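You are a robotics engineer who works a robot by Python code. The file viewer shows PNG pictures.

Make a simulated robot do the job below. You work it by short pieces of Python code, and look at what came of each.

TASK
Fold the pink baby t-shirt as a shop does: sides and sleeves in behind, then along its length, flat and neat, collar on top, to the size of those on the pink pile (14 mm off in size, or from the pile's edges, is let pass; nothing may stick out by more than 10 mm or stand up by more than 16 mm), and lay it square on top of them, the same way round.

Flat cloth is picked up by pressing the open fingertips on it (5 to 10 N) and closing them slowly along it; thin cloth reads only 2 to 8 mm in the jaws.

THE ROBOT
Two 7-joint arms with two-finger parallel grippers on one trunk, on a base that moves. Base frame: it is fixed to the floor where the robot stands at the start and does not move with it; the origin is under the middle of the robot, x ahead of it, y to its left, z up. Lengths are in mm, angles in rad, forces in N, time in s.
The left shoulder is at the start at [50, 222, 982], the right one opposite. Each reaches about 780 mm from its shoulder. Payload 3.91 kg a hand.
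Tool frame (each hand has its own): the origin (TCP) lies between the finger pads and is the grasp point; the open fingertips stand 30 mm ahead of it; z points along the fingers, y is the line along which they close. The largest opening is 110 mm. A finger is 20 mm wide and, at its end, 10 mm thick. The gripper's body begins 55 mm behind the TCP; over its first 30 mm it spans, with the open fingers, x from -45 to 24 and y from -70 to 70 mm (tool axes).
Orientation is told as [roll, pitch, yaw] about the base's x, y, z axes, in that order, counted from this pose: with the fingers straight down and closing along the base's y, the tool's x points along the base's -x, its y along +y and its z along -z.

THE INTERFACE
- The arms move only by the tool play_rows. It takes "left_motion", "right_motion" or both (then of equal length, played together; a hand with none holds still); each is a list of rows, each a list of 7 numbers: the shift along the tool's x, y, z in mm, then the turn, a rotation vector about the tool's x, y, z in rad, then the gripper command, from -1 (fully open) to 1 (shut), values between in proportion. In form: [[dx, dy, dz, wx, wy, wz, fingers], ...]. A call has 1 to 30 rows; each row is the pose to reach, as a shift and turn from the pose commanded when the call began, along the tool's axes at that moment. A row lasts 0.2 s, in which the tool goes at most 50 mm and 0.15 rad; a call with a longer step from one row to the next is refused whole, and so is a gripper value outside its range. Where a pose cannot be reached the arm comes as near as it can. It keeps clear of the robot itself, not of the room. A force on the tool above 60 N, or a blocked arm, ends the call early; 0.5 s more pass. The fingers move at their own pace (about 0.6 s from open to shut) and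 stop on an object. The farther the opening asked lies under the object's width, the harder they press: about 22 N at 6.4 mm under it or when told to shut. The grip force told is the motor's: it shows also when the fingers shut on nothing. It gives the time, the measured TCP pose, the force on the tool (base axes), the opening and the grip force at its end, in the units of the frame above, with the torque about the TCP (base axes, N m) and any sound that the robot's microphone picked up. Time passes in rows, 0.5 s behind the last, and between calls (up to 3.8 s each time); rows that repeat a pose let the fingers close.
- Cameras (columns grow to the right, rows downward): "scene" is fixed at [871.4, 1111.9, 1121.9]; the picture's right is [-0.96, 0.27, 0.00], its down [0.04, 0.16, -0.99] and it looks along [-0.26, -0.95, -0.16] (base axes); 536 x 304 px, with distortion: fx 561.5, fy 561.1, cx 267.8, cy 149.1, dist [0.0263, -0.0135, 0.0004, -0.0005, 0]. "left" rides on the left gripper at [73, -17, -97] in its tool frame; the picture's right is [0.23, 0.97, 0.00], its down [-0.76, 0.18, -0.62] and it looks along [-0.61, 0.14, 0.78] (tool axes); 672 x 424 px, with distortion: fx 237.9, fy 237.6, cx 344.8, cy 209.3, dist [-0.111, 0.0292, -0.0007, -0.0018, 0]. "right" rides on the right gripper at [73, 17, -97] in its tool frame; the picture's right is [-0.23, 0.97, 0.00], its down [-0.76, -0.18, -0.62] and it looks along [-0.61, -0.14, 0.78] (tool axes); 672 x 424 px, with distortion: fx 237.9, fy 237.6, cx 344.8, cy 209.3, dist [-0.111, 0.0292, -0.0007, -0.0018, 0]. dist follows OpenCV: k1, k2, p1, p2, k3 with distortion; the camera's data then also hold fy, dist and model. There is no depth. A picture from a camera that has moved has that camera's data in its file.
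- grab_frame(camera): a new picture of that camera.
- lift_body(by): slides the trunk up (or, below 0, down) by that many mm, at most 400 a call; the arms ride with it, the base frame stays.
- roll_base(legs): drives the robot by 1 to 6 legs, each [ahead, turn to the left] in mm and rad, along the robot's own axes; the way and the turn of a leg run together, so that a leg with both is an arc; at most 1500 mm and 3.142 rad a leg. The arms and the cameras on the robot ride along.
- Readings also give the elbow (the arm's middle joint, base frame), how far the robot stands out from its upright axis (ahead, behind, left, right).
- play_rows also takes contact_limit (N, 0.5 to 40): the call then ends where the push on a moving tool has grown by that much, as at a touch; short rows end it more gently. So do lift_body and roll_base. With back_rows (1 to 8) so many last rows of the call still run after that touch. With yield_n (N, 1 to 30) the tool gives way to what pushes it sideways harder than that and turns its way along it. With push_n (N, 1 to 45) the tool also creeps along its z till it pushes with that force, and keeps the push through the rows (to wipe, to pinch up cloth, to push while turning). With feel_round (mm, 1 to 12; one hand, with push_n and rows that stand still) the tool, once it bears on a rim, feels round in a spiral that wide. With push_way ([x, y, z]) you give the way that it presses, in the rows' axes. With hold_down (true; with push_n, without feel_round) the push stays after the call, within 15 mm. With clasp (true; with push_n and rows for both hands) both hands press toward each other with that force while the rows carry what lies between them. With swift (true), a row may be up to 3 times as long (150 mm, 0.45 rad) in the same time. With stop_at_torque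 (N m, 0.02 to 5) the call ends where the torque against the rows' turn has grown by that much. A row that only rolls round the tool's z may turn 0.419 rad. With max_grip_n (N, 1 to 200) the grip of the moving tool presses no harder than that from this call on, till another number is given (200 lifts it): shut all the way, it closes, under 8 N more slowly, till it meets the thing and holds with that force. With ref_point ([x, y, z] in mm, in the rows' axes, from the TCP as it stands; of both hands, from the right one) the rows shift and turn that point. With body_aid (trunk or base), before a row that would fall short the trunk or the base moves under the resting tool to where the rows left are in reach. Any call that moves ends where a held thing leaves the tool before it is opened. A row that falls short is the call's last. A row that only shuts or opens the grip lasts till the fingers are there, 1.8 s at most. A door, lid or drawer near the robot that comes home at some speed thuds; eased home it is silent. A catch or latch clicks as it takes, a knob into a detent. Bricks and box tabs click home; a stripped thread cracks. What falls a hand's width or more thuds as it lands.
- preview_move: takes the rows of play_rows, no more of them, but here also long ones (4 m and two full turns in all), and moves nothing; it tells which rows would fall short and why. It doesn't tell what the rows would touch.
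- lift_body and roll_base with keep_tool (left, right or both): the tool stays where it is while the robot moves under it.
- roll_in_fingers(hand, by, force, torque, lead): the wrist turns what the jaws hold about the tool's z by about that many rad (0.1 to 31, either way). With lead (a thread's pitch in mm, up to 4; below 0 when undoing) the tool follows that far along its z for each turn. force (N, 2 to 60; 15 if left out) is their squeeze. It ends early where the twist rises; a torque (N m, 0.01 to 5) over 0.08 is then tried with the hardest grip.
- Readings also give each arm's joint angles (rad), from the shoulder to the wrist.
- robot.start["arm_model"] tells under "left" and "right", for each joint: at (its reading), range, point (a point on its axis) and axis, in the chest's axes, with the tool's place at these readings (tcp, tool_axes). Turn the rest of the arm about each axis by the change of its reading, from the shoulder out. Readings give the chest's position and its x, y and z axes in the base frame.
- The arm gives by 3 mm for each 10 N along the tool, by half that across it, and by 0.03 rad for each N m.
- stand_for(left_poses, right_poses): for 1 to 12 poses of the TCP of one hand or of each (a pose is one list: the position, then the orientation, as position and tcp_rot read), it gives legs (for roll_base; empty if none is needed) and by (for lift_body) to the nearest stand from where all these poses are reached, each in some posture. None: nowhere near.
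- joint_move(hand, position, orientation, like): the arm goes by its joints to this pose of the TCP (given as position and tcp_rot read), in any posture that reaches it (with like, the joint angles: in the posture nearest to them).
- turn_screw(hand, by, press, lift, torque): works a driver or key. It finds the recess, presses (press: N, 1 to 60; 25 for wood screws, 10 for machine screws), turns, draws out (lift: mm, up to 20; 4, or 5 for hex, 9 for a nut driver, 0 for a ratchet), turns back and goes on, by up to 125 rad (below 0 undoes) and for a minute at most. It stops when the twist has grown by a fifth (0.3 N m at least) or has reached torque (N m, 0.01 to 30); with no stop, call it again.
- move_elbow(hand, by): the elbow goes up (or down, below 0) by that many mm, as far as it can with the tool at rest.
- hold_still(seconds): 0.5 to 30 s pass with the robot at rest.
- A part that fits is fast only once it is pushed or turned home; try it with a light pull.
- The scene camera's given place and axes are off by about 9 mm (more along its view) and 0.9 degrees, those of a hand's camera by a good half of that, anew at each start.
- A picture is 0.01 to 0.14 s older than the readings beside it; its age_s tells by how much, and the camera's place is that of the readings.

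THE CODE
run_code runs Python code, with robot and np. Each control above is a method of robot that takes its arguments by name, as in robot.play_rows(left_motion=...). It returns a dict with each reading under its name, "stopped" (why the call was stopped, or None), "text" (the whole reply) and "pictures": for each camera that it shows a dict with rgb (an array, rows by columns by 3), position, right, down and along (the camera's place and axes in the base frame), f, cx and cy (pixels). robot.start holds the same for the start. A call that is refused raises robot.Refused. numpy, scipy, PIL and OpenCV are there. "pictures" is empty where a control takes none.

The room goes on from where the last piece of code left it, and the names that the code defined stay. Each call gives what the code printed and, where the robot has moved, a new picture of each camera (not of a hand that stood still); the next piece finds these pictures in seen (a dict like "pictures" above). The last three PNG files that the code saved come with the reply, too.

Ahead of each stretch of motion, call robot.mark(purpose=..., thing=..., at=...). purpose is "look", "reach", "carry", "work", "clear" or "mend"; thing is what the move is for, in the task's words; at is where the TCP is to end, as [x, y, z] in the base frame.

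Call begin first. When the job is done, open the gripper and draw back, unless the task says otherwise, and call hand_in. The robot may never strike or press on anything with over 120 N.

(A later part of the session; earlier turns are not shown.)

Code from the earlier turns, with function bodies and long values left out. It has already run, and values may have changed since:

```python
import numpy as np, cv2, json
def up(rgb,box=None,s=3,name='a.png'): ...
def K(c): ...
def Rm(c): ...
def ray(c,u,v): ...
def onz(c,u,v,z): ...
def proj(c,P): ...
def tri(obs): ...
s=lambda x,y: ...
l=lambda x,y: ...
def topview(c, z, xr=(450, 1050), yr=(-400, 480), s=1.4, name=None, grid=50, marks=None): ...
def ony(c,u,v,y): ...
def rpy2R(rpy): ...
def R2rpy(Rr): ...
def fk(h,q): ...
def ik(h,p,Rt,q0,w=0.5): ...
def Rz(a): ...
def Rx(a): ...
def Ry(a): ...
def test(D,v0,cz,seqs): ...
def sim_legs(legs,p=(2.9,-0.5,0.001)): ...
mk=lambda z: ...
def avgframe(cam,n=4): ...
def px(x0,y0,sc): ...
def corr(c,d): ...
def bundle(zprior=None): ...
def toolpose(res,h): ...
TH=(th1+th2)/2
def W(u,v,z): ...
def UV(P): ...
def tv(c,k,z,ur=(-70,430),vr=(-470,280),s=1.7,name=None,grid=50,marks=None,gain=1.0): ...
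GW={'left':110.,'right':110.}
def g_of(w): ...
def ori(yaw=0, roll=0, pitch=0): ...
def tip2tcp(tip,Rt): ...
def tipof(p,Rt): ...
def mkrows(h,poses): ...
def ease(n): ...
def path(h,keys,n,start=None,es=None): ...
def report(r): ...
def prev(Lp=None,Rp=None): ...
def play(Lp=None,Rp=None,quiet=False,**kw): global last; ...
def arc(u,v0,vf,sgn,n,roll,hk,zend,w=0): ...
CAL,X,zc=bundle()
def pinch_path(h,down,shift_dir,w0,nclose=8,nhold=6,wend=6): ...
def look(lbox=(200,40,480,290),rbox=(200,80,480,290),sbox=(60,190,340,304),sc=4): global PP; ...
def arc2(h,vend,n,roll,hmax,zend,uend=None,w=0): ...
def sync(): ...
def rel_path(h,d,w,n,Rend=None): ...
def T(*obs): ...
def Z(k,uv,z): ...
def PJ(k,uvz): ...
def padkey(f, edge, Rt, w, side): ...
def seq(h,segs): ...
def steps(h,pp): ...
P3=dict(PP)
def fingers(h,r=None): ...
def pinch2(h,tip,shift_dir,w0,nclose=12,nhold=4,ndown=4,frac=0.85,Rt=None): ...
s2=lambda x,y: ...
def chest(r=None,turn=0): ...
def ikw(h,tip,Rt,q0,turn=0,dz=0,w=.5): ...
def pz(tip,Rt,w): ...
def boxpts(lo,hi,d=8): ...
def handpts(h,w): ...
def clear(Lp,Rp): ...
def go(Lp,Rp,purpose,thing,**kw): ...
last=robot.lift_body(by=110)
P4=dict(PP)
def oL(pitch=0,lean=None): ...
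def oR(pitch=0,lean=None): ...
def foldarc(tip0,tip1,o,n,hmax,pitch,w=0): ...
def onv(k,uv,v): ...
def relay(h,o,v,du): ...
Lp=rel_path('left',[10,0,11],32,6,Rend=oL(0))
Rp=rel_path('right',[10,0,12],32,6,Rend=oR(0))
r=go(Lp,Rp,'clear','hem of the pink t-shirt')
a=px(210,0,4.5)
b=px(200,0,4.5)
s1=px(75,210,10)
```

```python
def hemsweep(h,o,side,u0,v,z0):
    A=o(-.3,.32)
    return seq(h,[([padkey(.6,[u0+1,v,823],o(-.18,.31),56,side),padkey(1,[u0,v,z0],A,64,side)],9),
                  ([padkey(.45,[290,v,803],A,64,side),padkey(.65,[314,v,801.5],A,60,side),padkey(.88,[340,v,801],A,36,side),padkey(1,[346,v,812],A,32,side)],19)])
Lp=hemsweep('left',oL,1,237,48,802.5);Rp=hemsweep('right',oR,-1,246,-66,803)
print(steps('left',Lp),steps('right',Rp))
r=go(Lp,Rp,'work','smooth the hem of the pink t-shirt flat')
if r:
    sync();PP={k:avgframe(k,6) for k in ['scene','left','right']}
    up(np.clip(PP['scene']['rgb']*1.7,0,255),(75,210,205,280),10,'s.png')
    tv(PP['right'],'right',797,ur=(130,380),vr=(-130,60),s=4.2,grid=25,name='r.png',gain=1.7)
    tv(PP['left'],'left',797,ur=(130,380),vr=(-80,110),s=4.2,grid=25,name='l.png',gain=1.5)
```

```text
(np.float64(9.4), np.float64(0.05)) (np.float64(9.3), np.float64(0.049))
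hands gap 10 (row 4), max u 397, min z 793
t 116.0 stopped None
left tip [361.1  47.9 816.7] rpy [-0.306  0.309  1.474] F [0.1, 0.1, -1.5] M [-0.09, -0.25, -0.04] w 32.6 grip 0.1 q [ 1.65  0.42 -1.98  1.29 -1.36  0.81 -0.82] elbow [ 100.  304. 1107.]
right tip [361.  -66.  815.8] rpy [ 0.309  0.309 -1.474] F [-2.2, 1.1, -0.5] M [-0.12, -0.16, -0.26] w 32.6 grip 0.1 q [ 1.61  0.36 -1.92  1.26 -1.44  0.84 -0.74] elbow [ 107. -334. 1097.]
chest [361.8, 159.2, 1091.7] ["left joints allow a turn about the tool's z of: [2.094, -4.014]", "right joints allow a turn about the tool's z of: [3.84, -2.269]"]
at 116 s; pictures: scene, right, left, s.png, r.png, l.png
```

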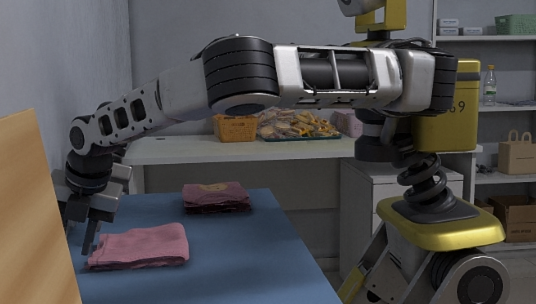

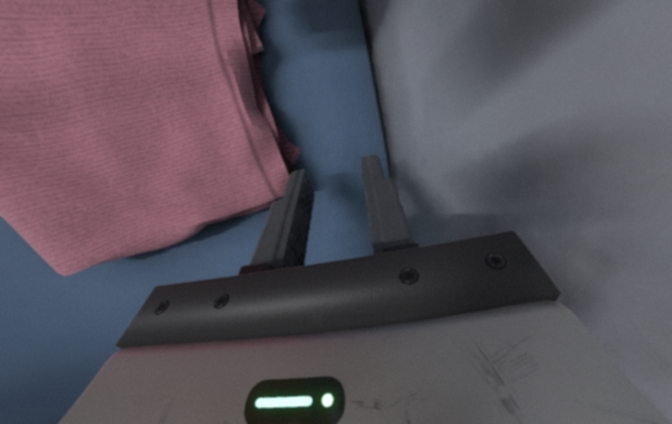

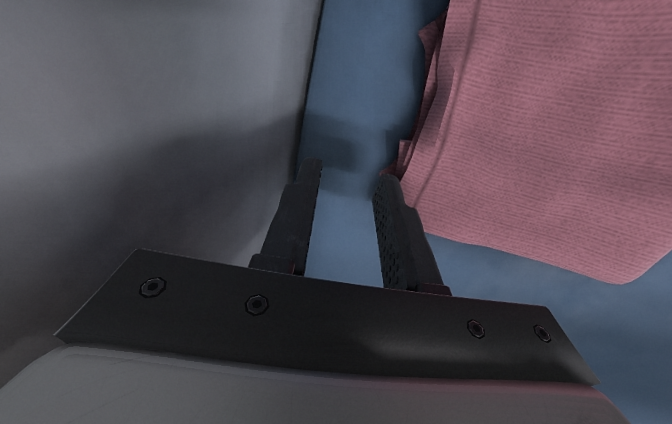

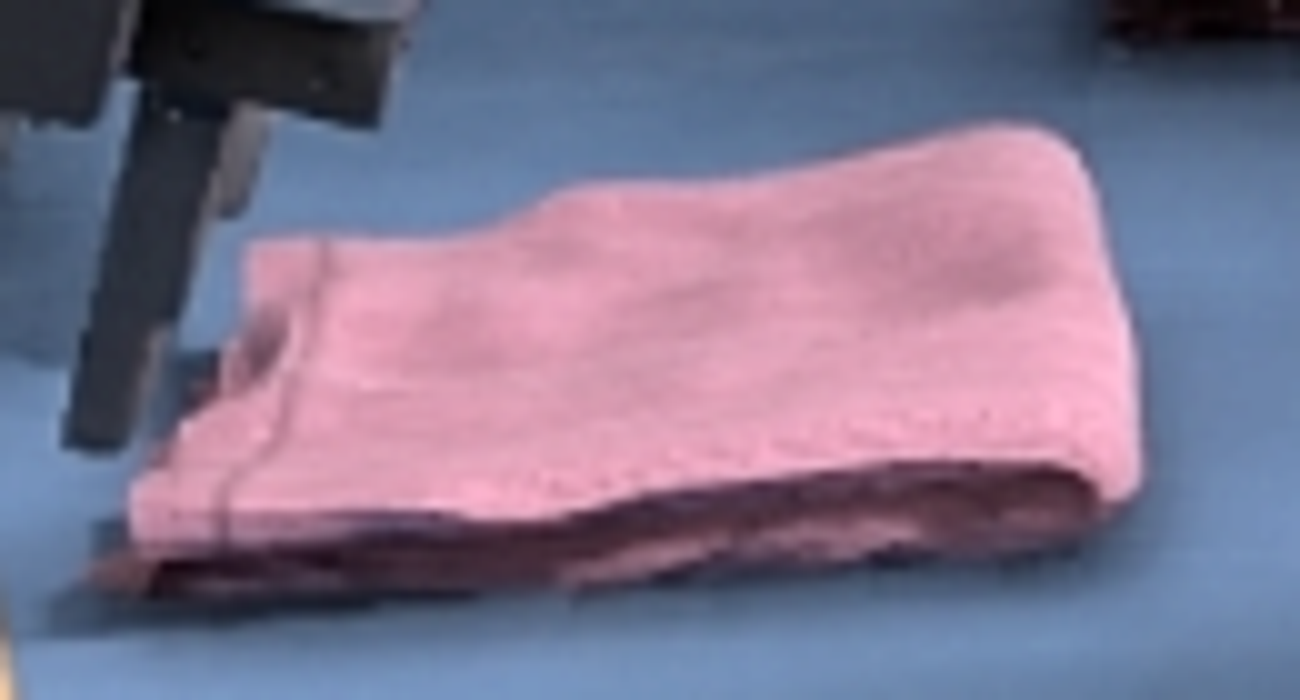

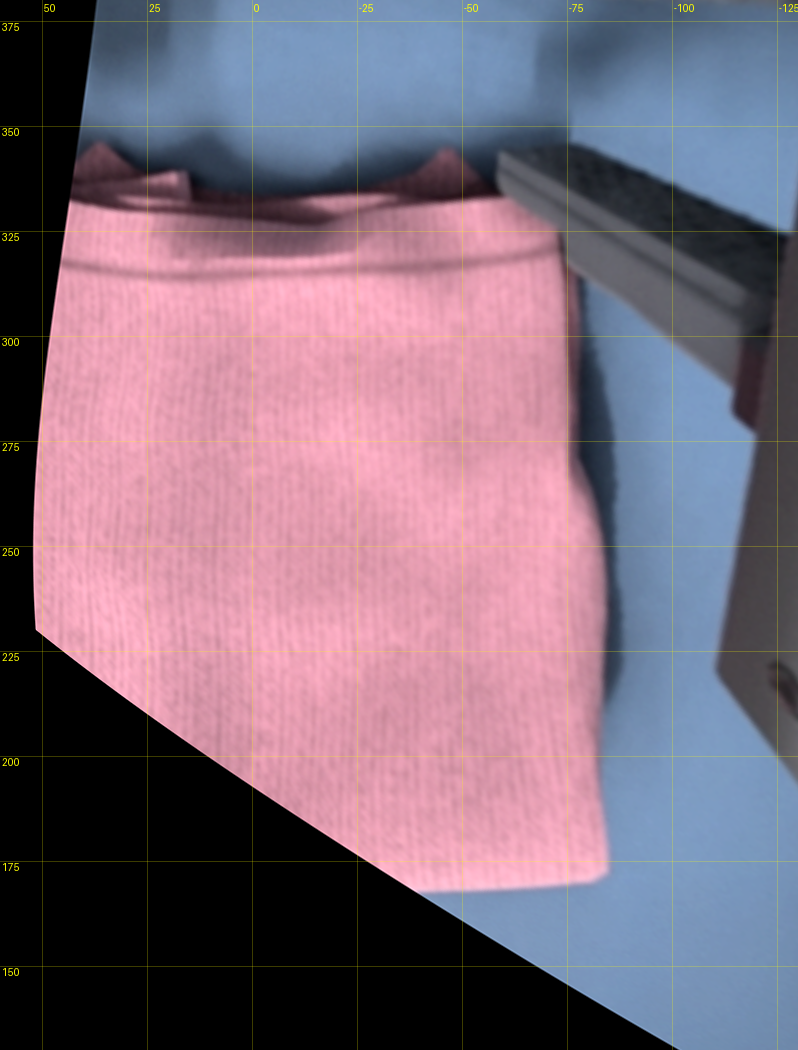

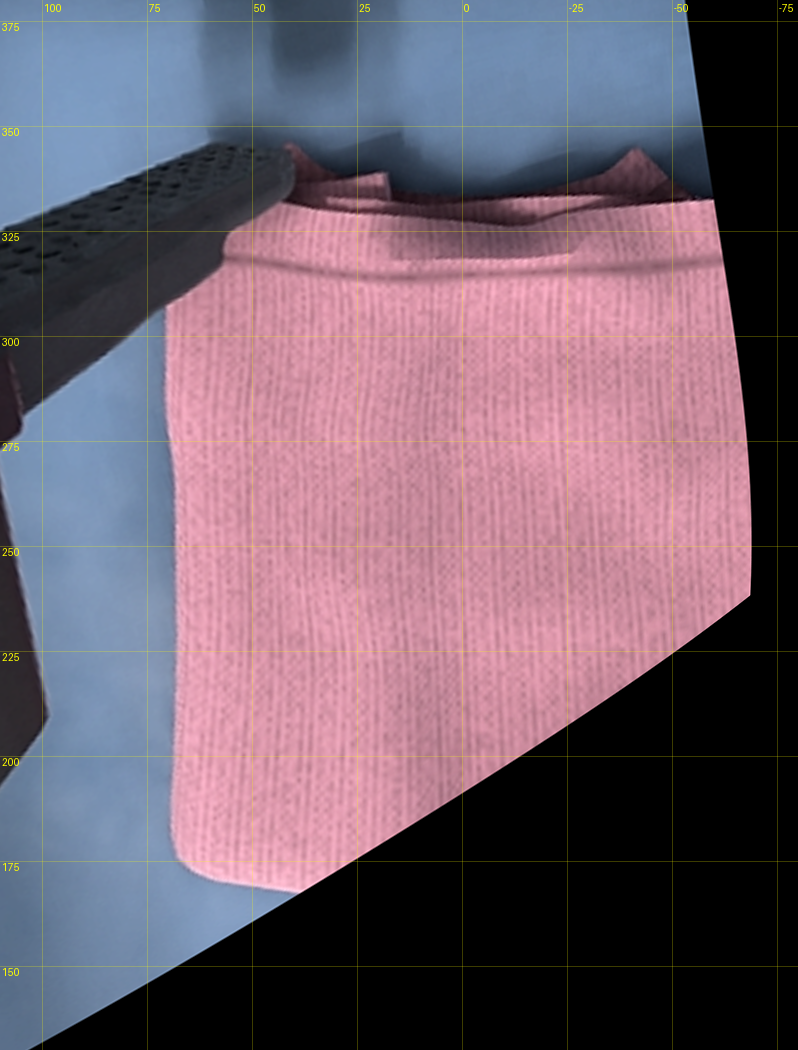

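```python
for uv in[(478,288),(440,290),(420,250),(505,232),(378,205),(400,262),(345,295)]:
    print(uv,[onv('scene',uv,v).tolist() for v in(110,150,190)])
# hip plate corner from left hand camera (P4) and the scene
c=corr(P4['left'],CAL['left']);cs=corr(P4['scene'],CAL['scene'])
P,e=tri([(c,530,222),(cs,425,243)]);print('plate front left',UV(P).round(0),e)
up(np.clip(P4['left']['rgb']*1.4,0,255),(400,0,672,260),4,'a.png')
tv(P3['left'],'left',805,ur=(0,200),vr=(-430,-200),s=4.5,grid=20,name='l.png',gain=1.7)
tv(P3['right'],'right',805,ur=(60,220),vr=(-430,-200),s=4.5,grid=20,name='r.png',gain=2)
```

```text
(478, 288) [[-332.1, 110.0, 716.2], [-309.5, 150.0, 734.8], [-286.9, 190.0, 753.4]]
(440, 290) [[-261.5, 110.0, 717.8], [-242.1, 150.0, 736.4], [-222.7, 190.0, 754.9]]
(420, 250) [[-223.0, 110.0, 793.2], [-205.3, 150.0, 808.3], [-187.7, 190.0, 823.4]]
(505, 232) [[-377.9, 110.0, 815.8], [-353.2, 150.0, 829.9], [-328.5, 190.0, 844.0]]
(378, 205) [[-146.9, 110.0, 877.0], [-132.7, 150.0, 888.3], [-118.6, 190.0, 899.6]]
(400, 262) [[-187.5, 110.0, 774.1], [-171.5, 150.0, 790.1], [-155.4, 190.0, 806.1]]
(345, 295) [[-90.6, 110.0, 722.1], [-79.0, 150.0, 740.4], [-67.3, 190.0, 758.8]]
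plate front left [-233.  119.  814.] [[-5.3, -3.0], [2.9, -3.4]]
at 116 s; pictures: a.png, l.png, r.png
```

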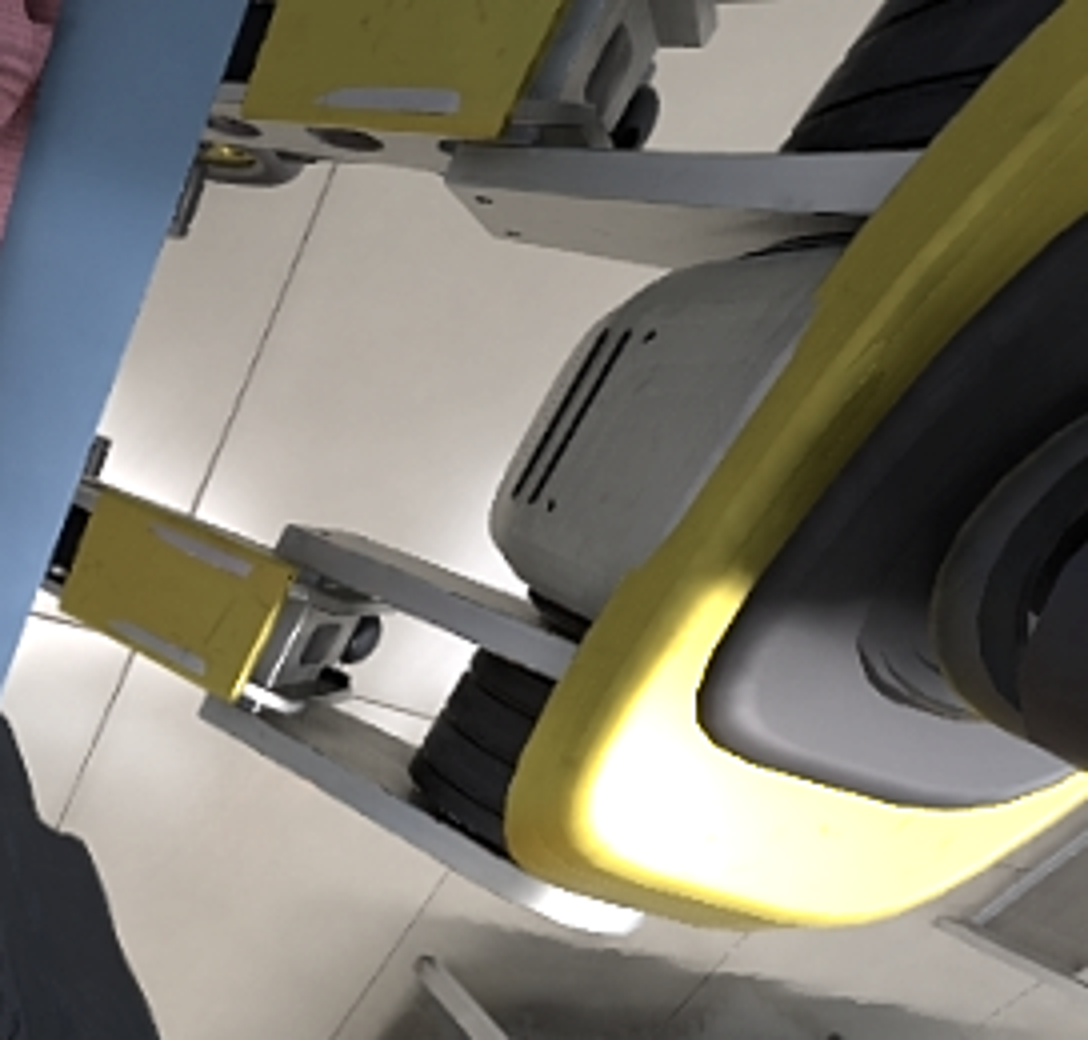

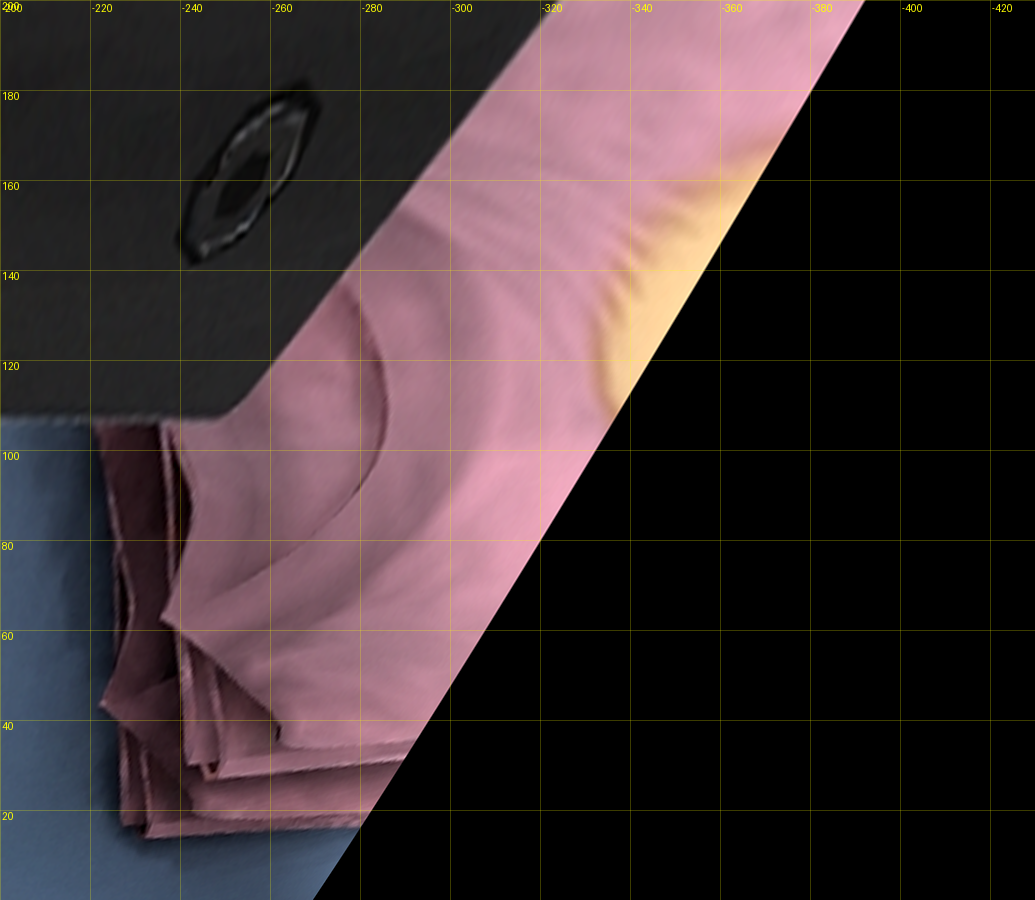

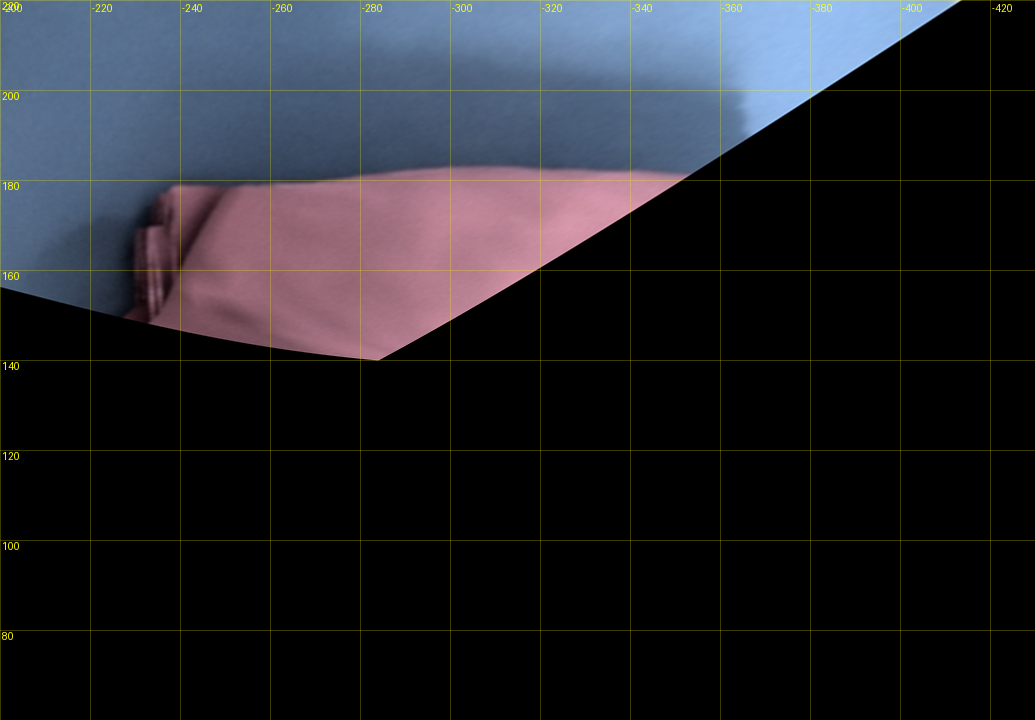

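```python
PHI=.075;PC=np.array([108.5,-316,0]);PA=np.array([-np.sin(PHI),np.cos(PHI),0]);PB=np.array([np.cos(PHI),np.sin(PHI),0])
def pile(a,b,z): return PC+a*PA+b*PB+[0,0,z]
def oP(h,tilt,lean=None): # hand over the pile; tilt>0: fingers point toward the pile's collar end
    o=(oL if h=='left' else oR)(tilt,lean);return Rz(PHI-np.pi/2)@o
def ikb(h,tip,Rt,q0,base,cz=1091,w=.5):
    c=W(base[0],base[1],cz);A=Rz(TH+base[2]);p=tip2tcp(tip,Rt)
    q,e=ik(h,A.T@(p-c),A.T@Rt,np.array(q0,float),w)
    return q,e,UV(A@fk(h,q)[2][3]+c)
print((Rz(-TH)@oP('left',.7))[:,2].round(2))
for base in[(-265,-75,-1.15),(-260,-110,-1.1),(-260,-130,-.95)]:
    print(base)
    for h,sg in(('left',1),('right',-1)):
        q=last[h+'_joint angles']
        for a_,z,tl in[(90,985,.3),(30,940,.55),(-68,828,.7),(-105,832,.7),(-78,826,.1),(40,826,0)]:
            q,e,el=ikb(h,pile(a_,60*sg,z),oP(h,tl),q,base);print(' ',h,a_,round(e,1),q.round(2),el.round(0))
```

```text
[-0.33  0.59 -0.73]
(-265, -75, -1.15)
  left 90 0.0 [ 2.06  1.3  -1.82  1.87 -1.01  1.95 -1.2 ] [ 252.    4. 1133.]
  left 30 0.0 [ 1.86  0.96 -1.9   1.51 -0.99  1.96 -1.25] [ 245.  -99. 1138.]
  left -68 0.0 [ 1.53  0.4  -2.06  0.63 -0.97  1.98 -1.62] [ 163. -246. 1072.]
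  left -105 13.2 [ 1.54  0.18 -2.54  0.32 -0.56  1.98 -1.8 ] [ 118. -281. 1067.]
  left -78 0.0 [ 1.99  0.72 -2.48  1.41 -0.77  1.15 -1.64] [ 218. -152. 1172.]
  left 40 0.0 [ 2.23  1.26 -2.54  1.94 -1.2   1.15 -1.46] [ 251.    2. 1141.]
  right 90 0.0 [ 2.04 -0.18 -1.67  1.53 -0.93  1.03  0.41] [-276. -418. 1221.]
  right 30 0.0 [ 1.75 -0.07 -1.69  1.36 -0.85  1.11  0.12] [-291. -460. 1142.]
  right -68 0.0 [ 1.42 -0.16 -1.72  0.76 -0.82  1.34 -0.36] [-270. -447. 1045.]
  right -105 0.0 [ 1.41 -0.28 -1.7   0.4  -0.81  1.51 -0.52] [-242. -422. 1043.]
  right -78 0.0 [ 1.67 -0.1  -1.9   1.29 -1.3   0.98  0.1 ] [-282. -459. 1115.]
  right 40 0.0 [ 1.8  -0.27 -1.93  1.58 -1.53  0.92  0.64] [-245. -424. 1147.]
(-260, -110, -1.1)
  left 90 0.0 [ 2.06  1.33 -1.8   1.94 -1.    1.96 -1.19] [ 251.    3. 1129.]
  left 30 0.0 [ 1.86  0.99 -1.88  1.62 -0.99  1.96 -1.22] [ 252.  -99. 1137.]
  left -68 0.0 [ 1.53  0.49 -1.94  0.87 -1.06  1.95 -1.5 ] [ 194. -239. 1074.]
  left -105 0.0 [ 1.56  0.21 -2.39  0.46 -0.7   1.98 -1.75] [ 138. -293. 1075.]
  left -78 0.0 [ 1.93  0.82 -2.3   1.52 -0.96  1.21 -1.53] [ 239. -142. 1153.]
  left 40 0.0 [ 2.08  1.35 -2.34  2.02 -1.29  1.23 -1.43] [ 251.    9. 1118.]
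  right 90 0.0 [ 2.1  -0.17 -1.68  1.62 -0.93  0.96  0.53] [-258. -446. 1236.]
  right 30 0.0 [ 1.8  -0.03 -1.72  1.51 -0.87  1.    0.25] [-278. -501. 1154.]
  right -68 0.0 [ 1.45 -0.02 -1.75  1.06 -0.83  1.17 -0.22] [-280. -507. 1051.]
  right -105 0.0 [ 1.44 -0.05 -1.73  0.88 -0.81  1.29 -0.32] [-272. -501. 1050.]
  right -78 0.0 [ 1.73 -0.06 -1.94  1.46 -1.34  0.92  0.28] [-269. -500. 1130.]
  right 40 0.0 [ 1.84 -0.29 -1.94  1.67 -1.56  0.9   0.81] [-220. -450. 1159.]
(-260, -130, -0.95)
  left 90 0.0 [ 2.07  1.14 -1.86  1.88 -0.97  1.89 -1.28] [ 237.    8. 1154.]
  left 30 0.0 [ 1.88  0.79 -1.93  1.53 -0.96  1.93 -1.3 ] [ 236. -100. 1152.]
  left -68 0.0 [ 1.53  0.26 -2.01  0.7  -1.03  1.98 -1.6 ] [ 167. -245. 1072.]
  left -105 9.4 [ 1.55  0.01 -2.54  0.35 -0.58  1.98 -1.81] [ 117. -288. 1069.]
  left -78 0.0 [ 1.97  0.55 -2.45  1.43 -0.74  1.13 -1.68] [ 211. -156. 1179.]
  left 40 0.0 [ 2.18  1.04 -2.54  1.95 -1.1   1.05 -1.55] [ 236.  -11. 1170.]
  right 90 0.0 [ 2.18 -0.08 -1.74  1.75 -0.93  0.88  0.68] [-234. -474. 1256.]
  right 30 0.0 [ 1.86  0.12 -1.78  1.69 -0.89  0.87  0.39] [-257. -542. 1173.]
  right -68 0.0 [ 1.49  0.21 -1.8   1.35 -0.84  1.01 -0.09] [-276. -564. 1063.]
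  right -105 0.0 [ 1.48  0.21 -1.77  1.22 -0.81  1.11 -0.18] [-277. -564. 1061.]
  right -78 0.0 [ 1.78  0.09 -1.98  1.65 -1.44  0.87  0.5 ] [-247. -543. 1144.]
  right 40 0.0 [ 1.85 -0.2  -1.95  1.79 -1.64  0.92  1.01] [-186. -481. 1164.]
at 116 s; pictures: none, as the robot has not moved
```

```python
def square(h,o,vout,vin):
    A=o(0,.19)
    return seq(h,[([(.45,[332,vout*.93+0,818],o(-.12,.23),36),(.8,[307,vout,803],A,36),(1,[305,vout,786.5],A,36)],11),
                  ([(1,[305,vin,786.5],A,36)],7),([(.35,[303,vin+np.sign(vin)*7,790],A,36),(1,[285,vin+np.sign(vin)*6,822],o(0,.22),36)],7)])
Lp=square('left',oL,89,70);Rp=square('right',oR,-98,-90.5)
print(steps('left',Lp),steps('right',Rp))
r=go(Lp,Rp,'work','square the edges of the folded pink t-shirt')
if r:
    sync();PP={k:avgframe(k,6) for k in ['scene','left','right']}
    up(np.clip(PP['scene']['rgb']*1.7,0,255),(75,210,205,280),10,'s.png')
    tv(PP['right'],'right',795,ur=(130,380),vr=(-130,60),s=4.2,grid=25,name='r.png',gain=1.7)
    tv(PP['left'],'left',795,ur=(130,380),vr=(-80,110),s=4.2,grid=25,name='l.png',gain=1.5)
```

```text
(np.float64(12.0), np.float64(0.057)) (np.float64(12.0), np.float64(0.058))
hands gap 18 (row 1), max u 397, min z 785
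t 121.5 stopped None
left tip [285.1  76.2 821.3] rpy [-0.004  0.213  1.572] F [-0.2, -0.9, -0.4] M [0.2, -0.33, -0.12] w 35.7 grip 0.1 q [ 1.72  0.48 -2.    1.41 -1.22  1.08 -0.76] elbow [  92.  319. 1125.]
right tip [284.7 -96.9 822.3] rpy [ 0.009  0.213 -1.567] F [0.4, -0.7, -1.3] M [0.17, 0.11, -0.17] w 35.7 grip 0.1 q [ 1.69  0.43 -1.94  1.39 -1.26  1.11 -0.7 ] elbow [ 100. -352. 1117.]
chest [361.9, 159.2, 1091.2] ["left joints allow a turn about the tool's z of: [2.269, -4.014]", "right joints allow a turn about the tool's z of: [4.014, -2.269]"]
at 121 s; pictures: scene, right, left, s.png, r.png, l.png
```

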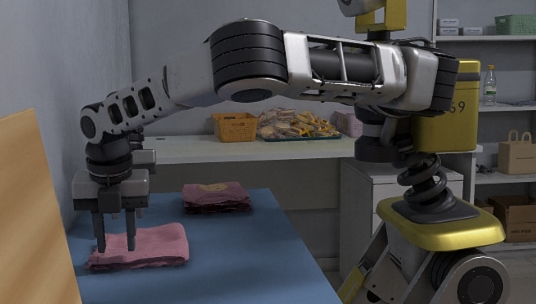

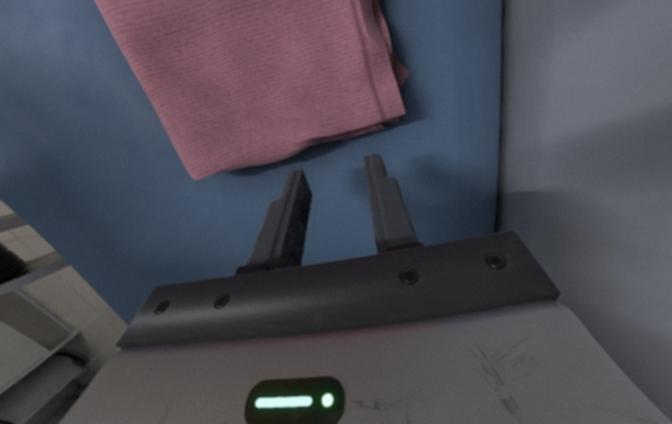

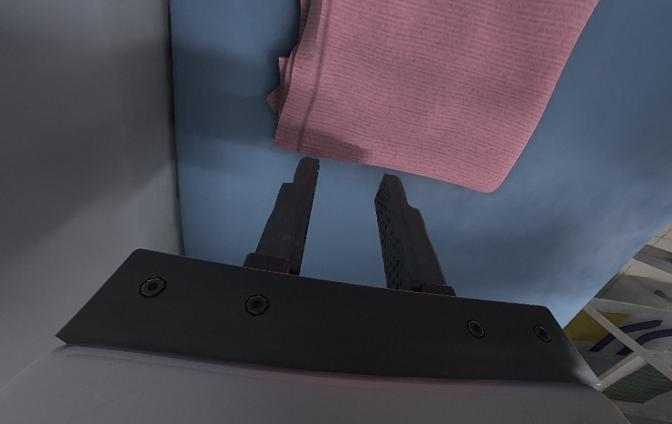

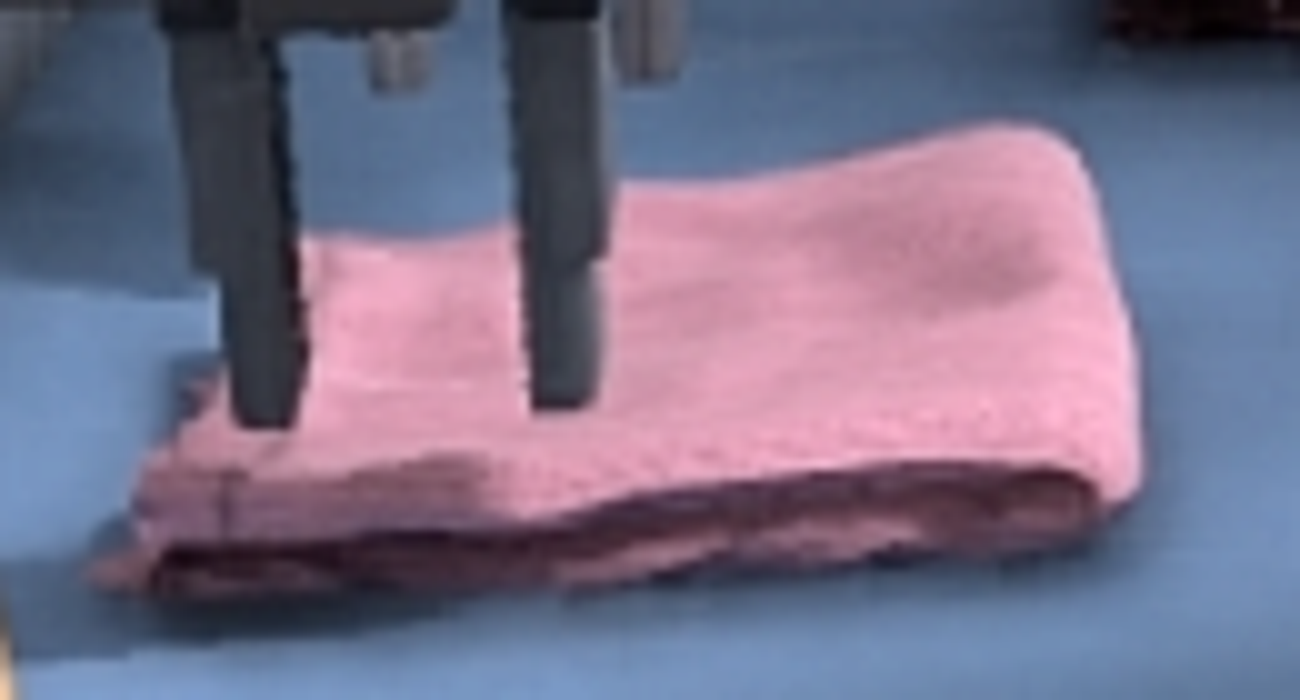

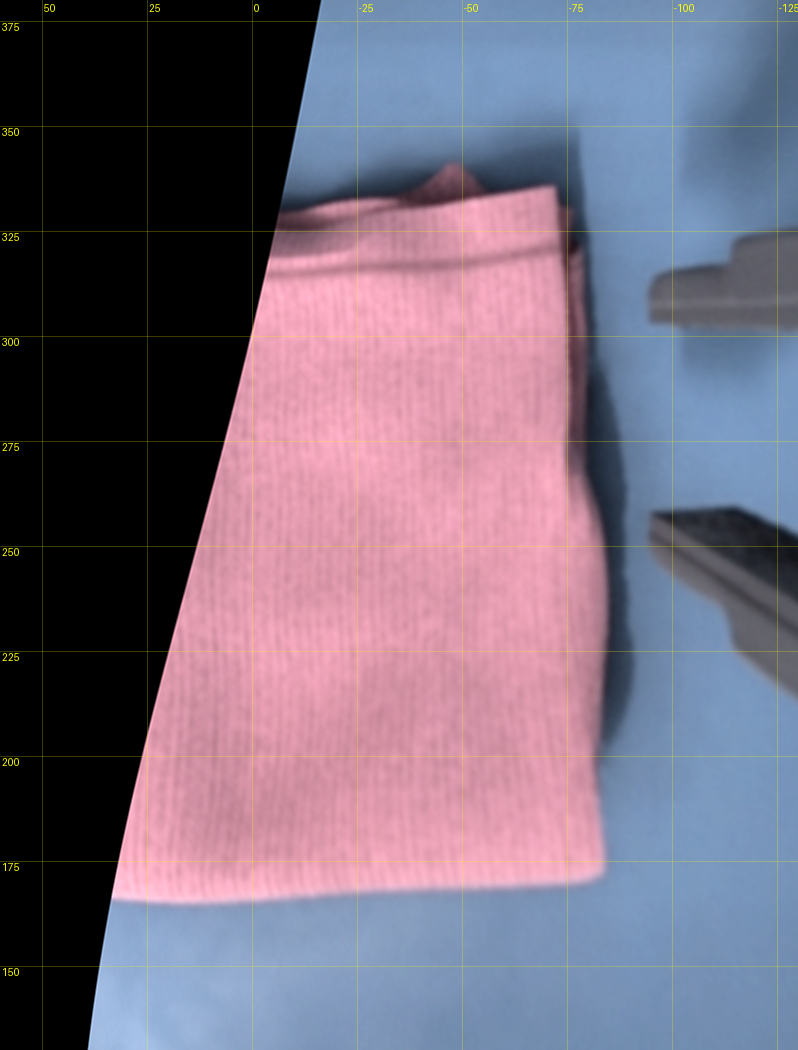

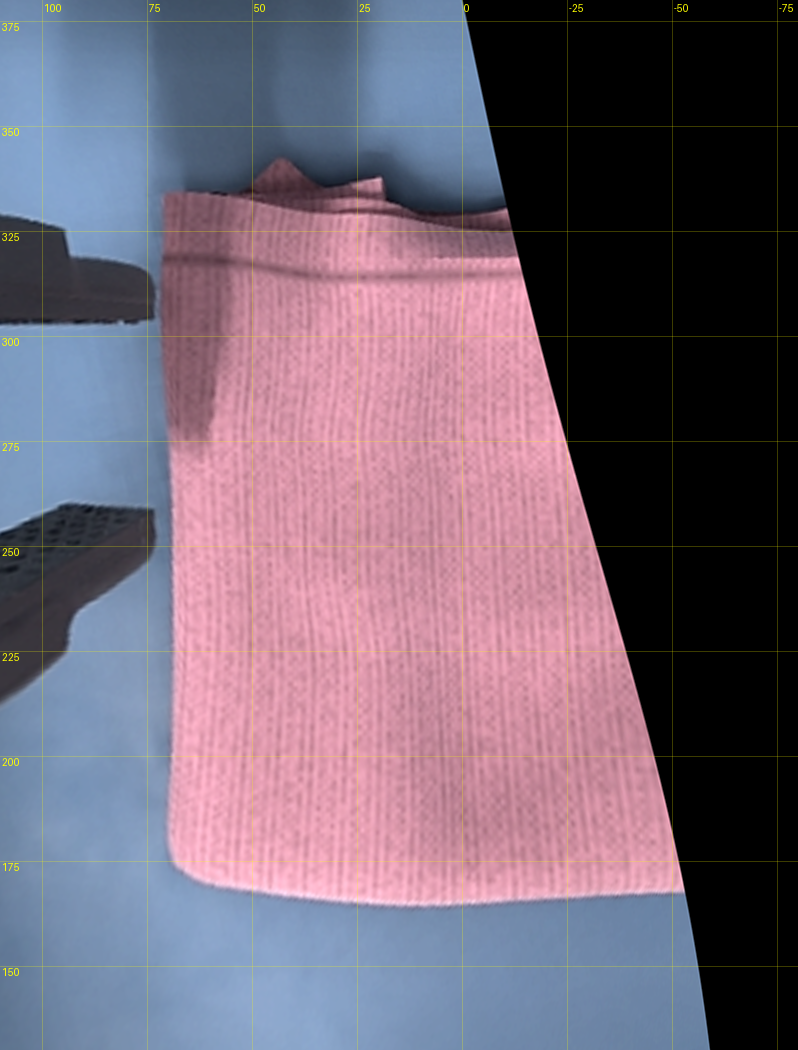

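```python
WF=35
Lp=path('left',[(.5,[228,62,836],oL(-.06),WF),(1,[180,53,822],oL(-.12),WF)],10)
Rp=path('right',[(.5,[228,-78,838],oR(-.06),WF),(1,[181,-67,822],oR(-.12),WF)],10)
r=go(Lp,Rp,'reach','folded edge of the pink t-shirt')
if r:
    PP={k:avgframe(k,6) for k in ['scene','left','right']}
    up(np.clip(PP['scene']['rgb']*1.7,0,255),(75,210,205,280),10,'s.png')
    tv(PP['right'],'right',797,ur=(130,380),vr=(-130,60),s=4.2,grid=25,name='r.png',gain=1.7,marks=fingers('right'))
    tv(PP['left'],'left',795,ur=(130,380),vr=(-80,110),s=4.2,grid=25,name='l.png',gain=1.5,marks=fingers('left'))
```

```text
hands gap 11 (row 10), max u 341, min z 815
t 124.0 stopped None
left tip [179.7  52.8 822. ] rpy [-0.122  0.295  1.537] F [-1.2, 0.2, -1.4] M [0.17, -0.34, 0.23] w 35.7 grip 0.1 q [ 1.84  0.65 -2.11  2.01 -1.56  0.83 -0.28] elbow [  63.  365. 1149.]
right tip [182.  -66.7 822.1] rpy [ 0.115  0.29  -1.542] F [0.5, -0.8, 0.4] M [0.14, 0.03, 0.03] w 35.7 grip 0.1 q [ 1.79  0.55 -2.03  1.95 -1.58  0.87 -0.2 ] elbow [  81. -386. 1140.]
chest [361.9, 159.2, 1091.9] ["left joints allow a turn about the tool's z of: [2.618, -3.316]", "right joints allow a turn about the tool's z of: [3.142, -2.793]"]
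at 124 s; pictures: scene, right, left, s.png, r.png, l.png
```

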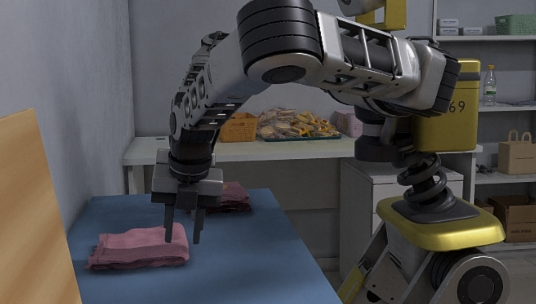

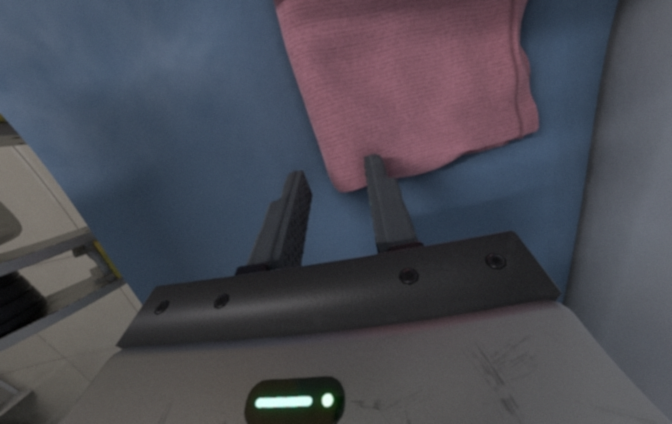

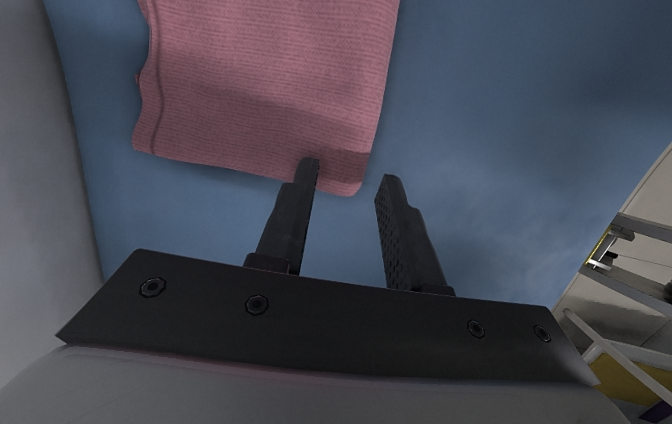

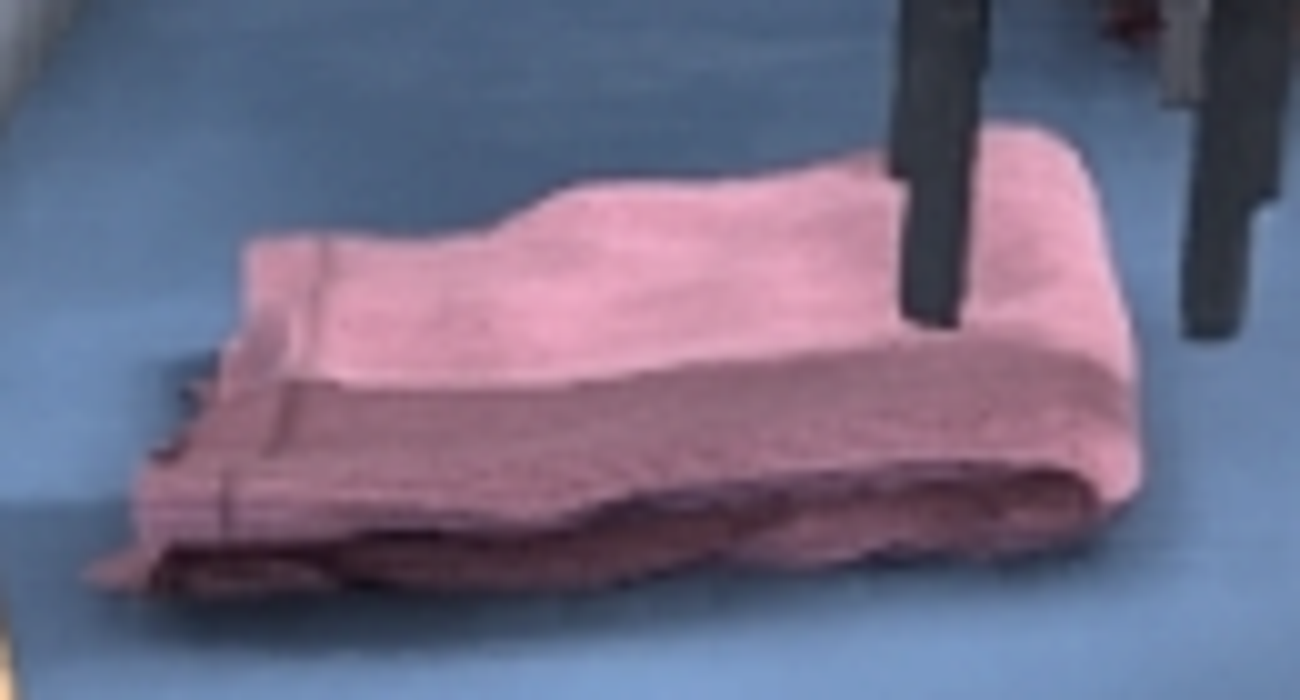

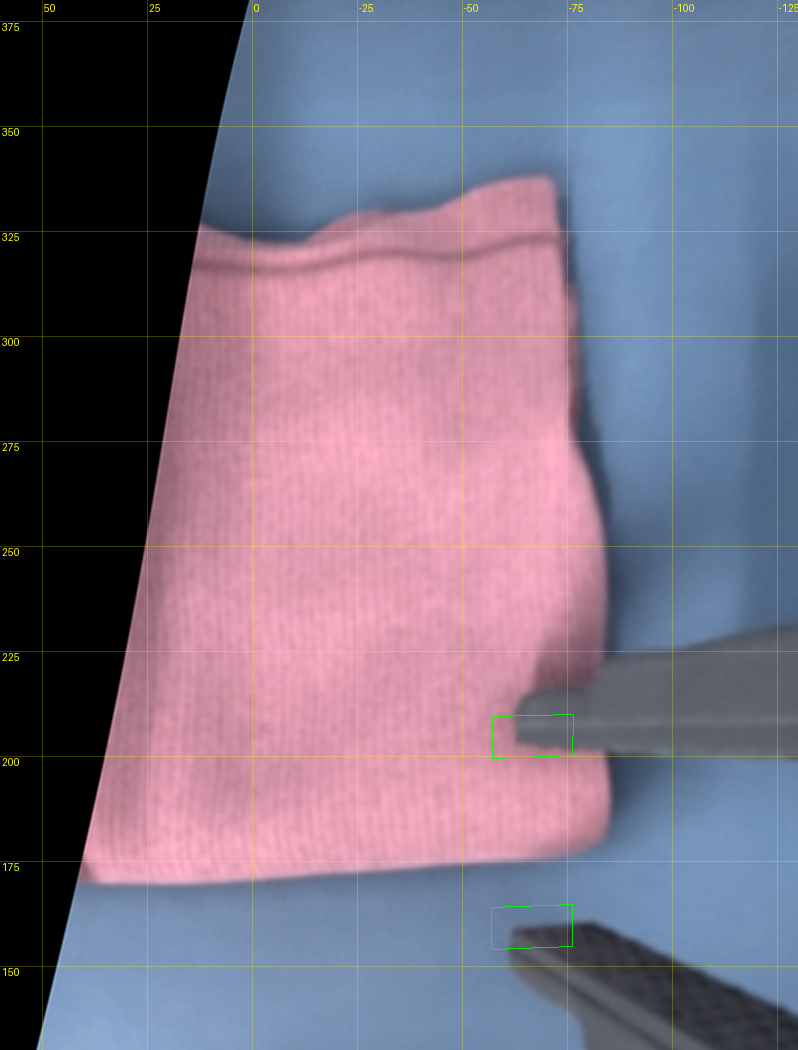

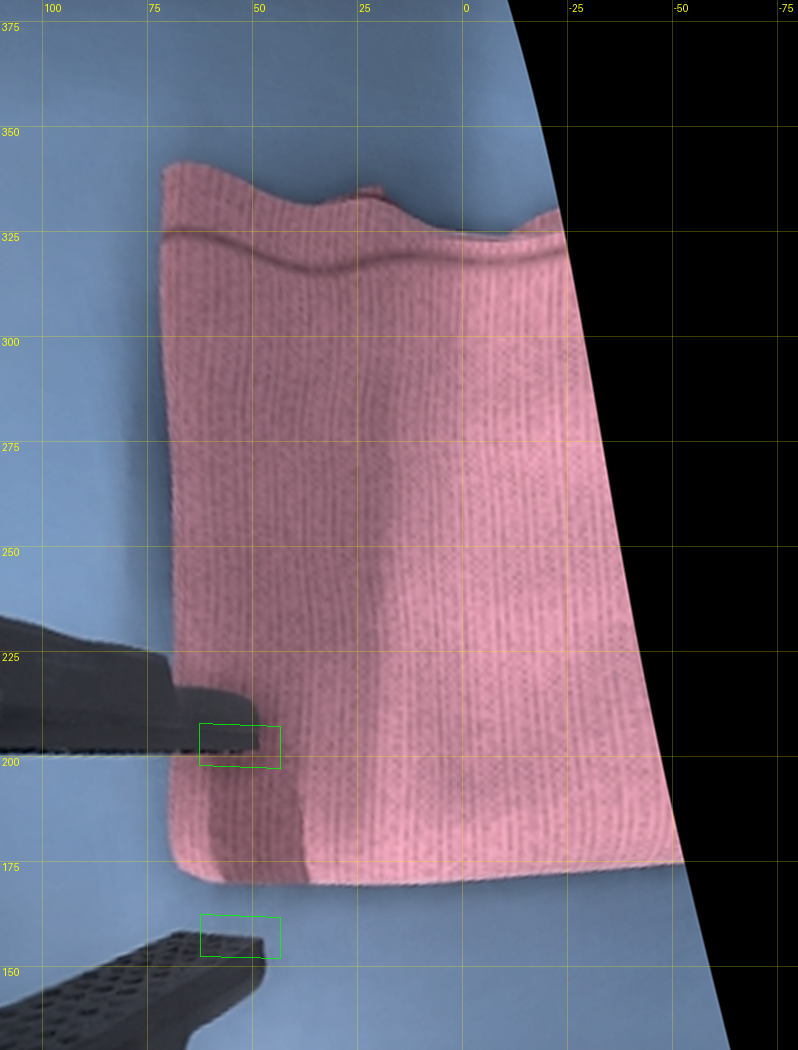

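```python
def pinch3(h,tip,Rt,w0,wf=8,ndown=6,nhold=4,nclose=11):
    out=path(h,[(1,np.array(tip,float),Rt,w0)],ndown);out+=[out[-1]]*nhold
    for i in range(1,nclose+1):
        w=w0*(1-i/nclose); sh=(w0-max(w,wf))/2
        out.append((tip2tcp(np.array(tip)+sh*np.array([1,0,0.]),Rt),Rt,w))
    return out+[out[-1]]*3
Lp=pinch3('left',[182,53,792],oL(-.12),WF);Rp=pinch3('right',[186,-67,792],oR(-.12),WF)
pw=[-0.286,0.0,0.958]
r=go(Lp,Rp,'reach','folded edge of the pink t-shirt',push_n=9,push_way=pw)
if r:
    PP={k:avgframe(k,6) for k in ['scene','left','right']}
    up(np.clip(PP['scene']['rgb']*1.7,0,255),(75,205,205,280),10,'s.png')
    up(np.clip(PP['left']['rgb']*1.5,0,255),(90,0,450,260),3.5,'l.png');up(np.clip(PP['right']['rgb']*1.6,0,255),(240,0,600,260),3.5,'r.png')
```

```text
hands gap 11 (row 1), max u 250, min z 785
t 134.0 stopped None
left tip [195.7  52.2 788.3] rpy [-0.129  0.297  1.537] F [-1.7, 0.6, 9.2] M [0.0, -0.24, 0.03] w 6.7 grip 14.5 q [ 1.75  0.61 -2.12  1.91 -1.61  0.78 -0.31] elbow [  73.  356. 1126.]
right tip [200.4 -65.4 787.4] rpy [ 0.126  0.295 -1.537] F [-2.2, 3.1, 7.3] M [-0.21, 0.06, -0.24] w 7.0 grip 19.0 q [ 1.69  0.52 -2.05  1.85 -1.62  0.83 -0.25] elbow [  89. -377. 1115.]
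chest [360.8, 159.3, 1091.9] ["left joints allow a turn about the tool's z of: [2.618, -3.316]", "right joints allow a turn about the tool's z of: [3.316, -2.618]"]
at 134 s; pictures: scene, right, left, s.png, l.png, r.png
```

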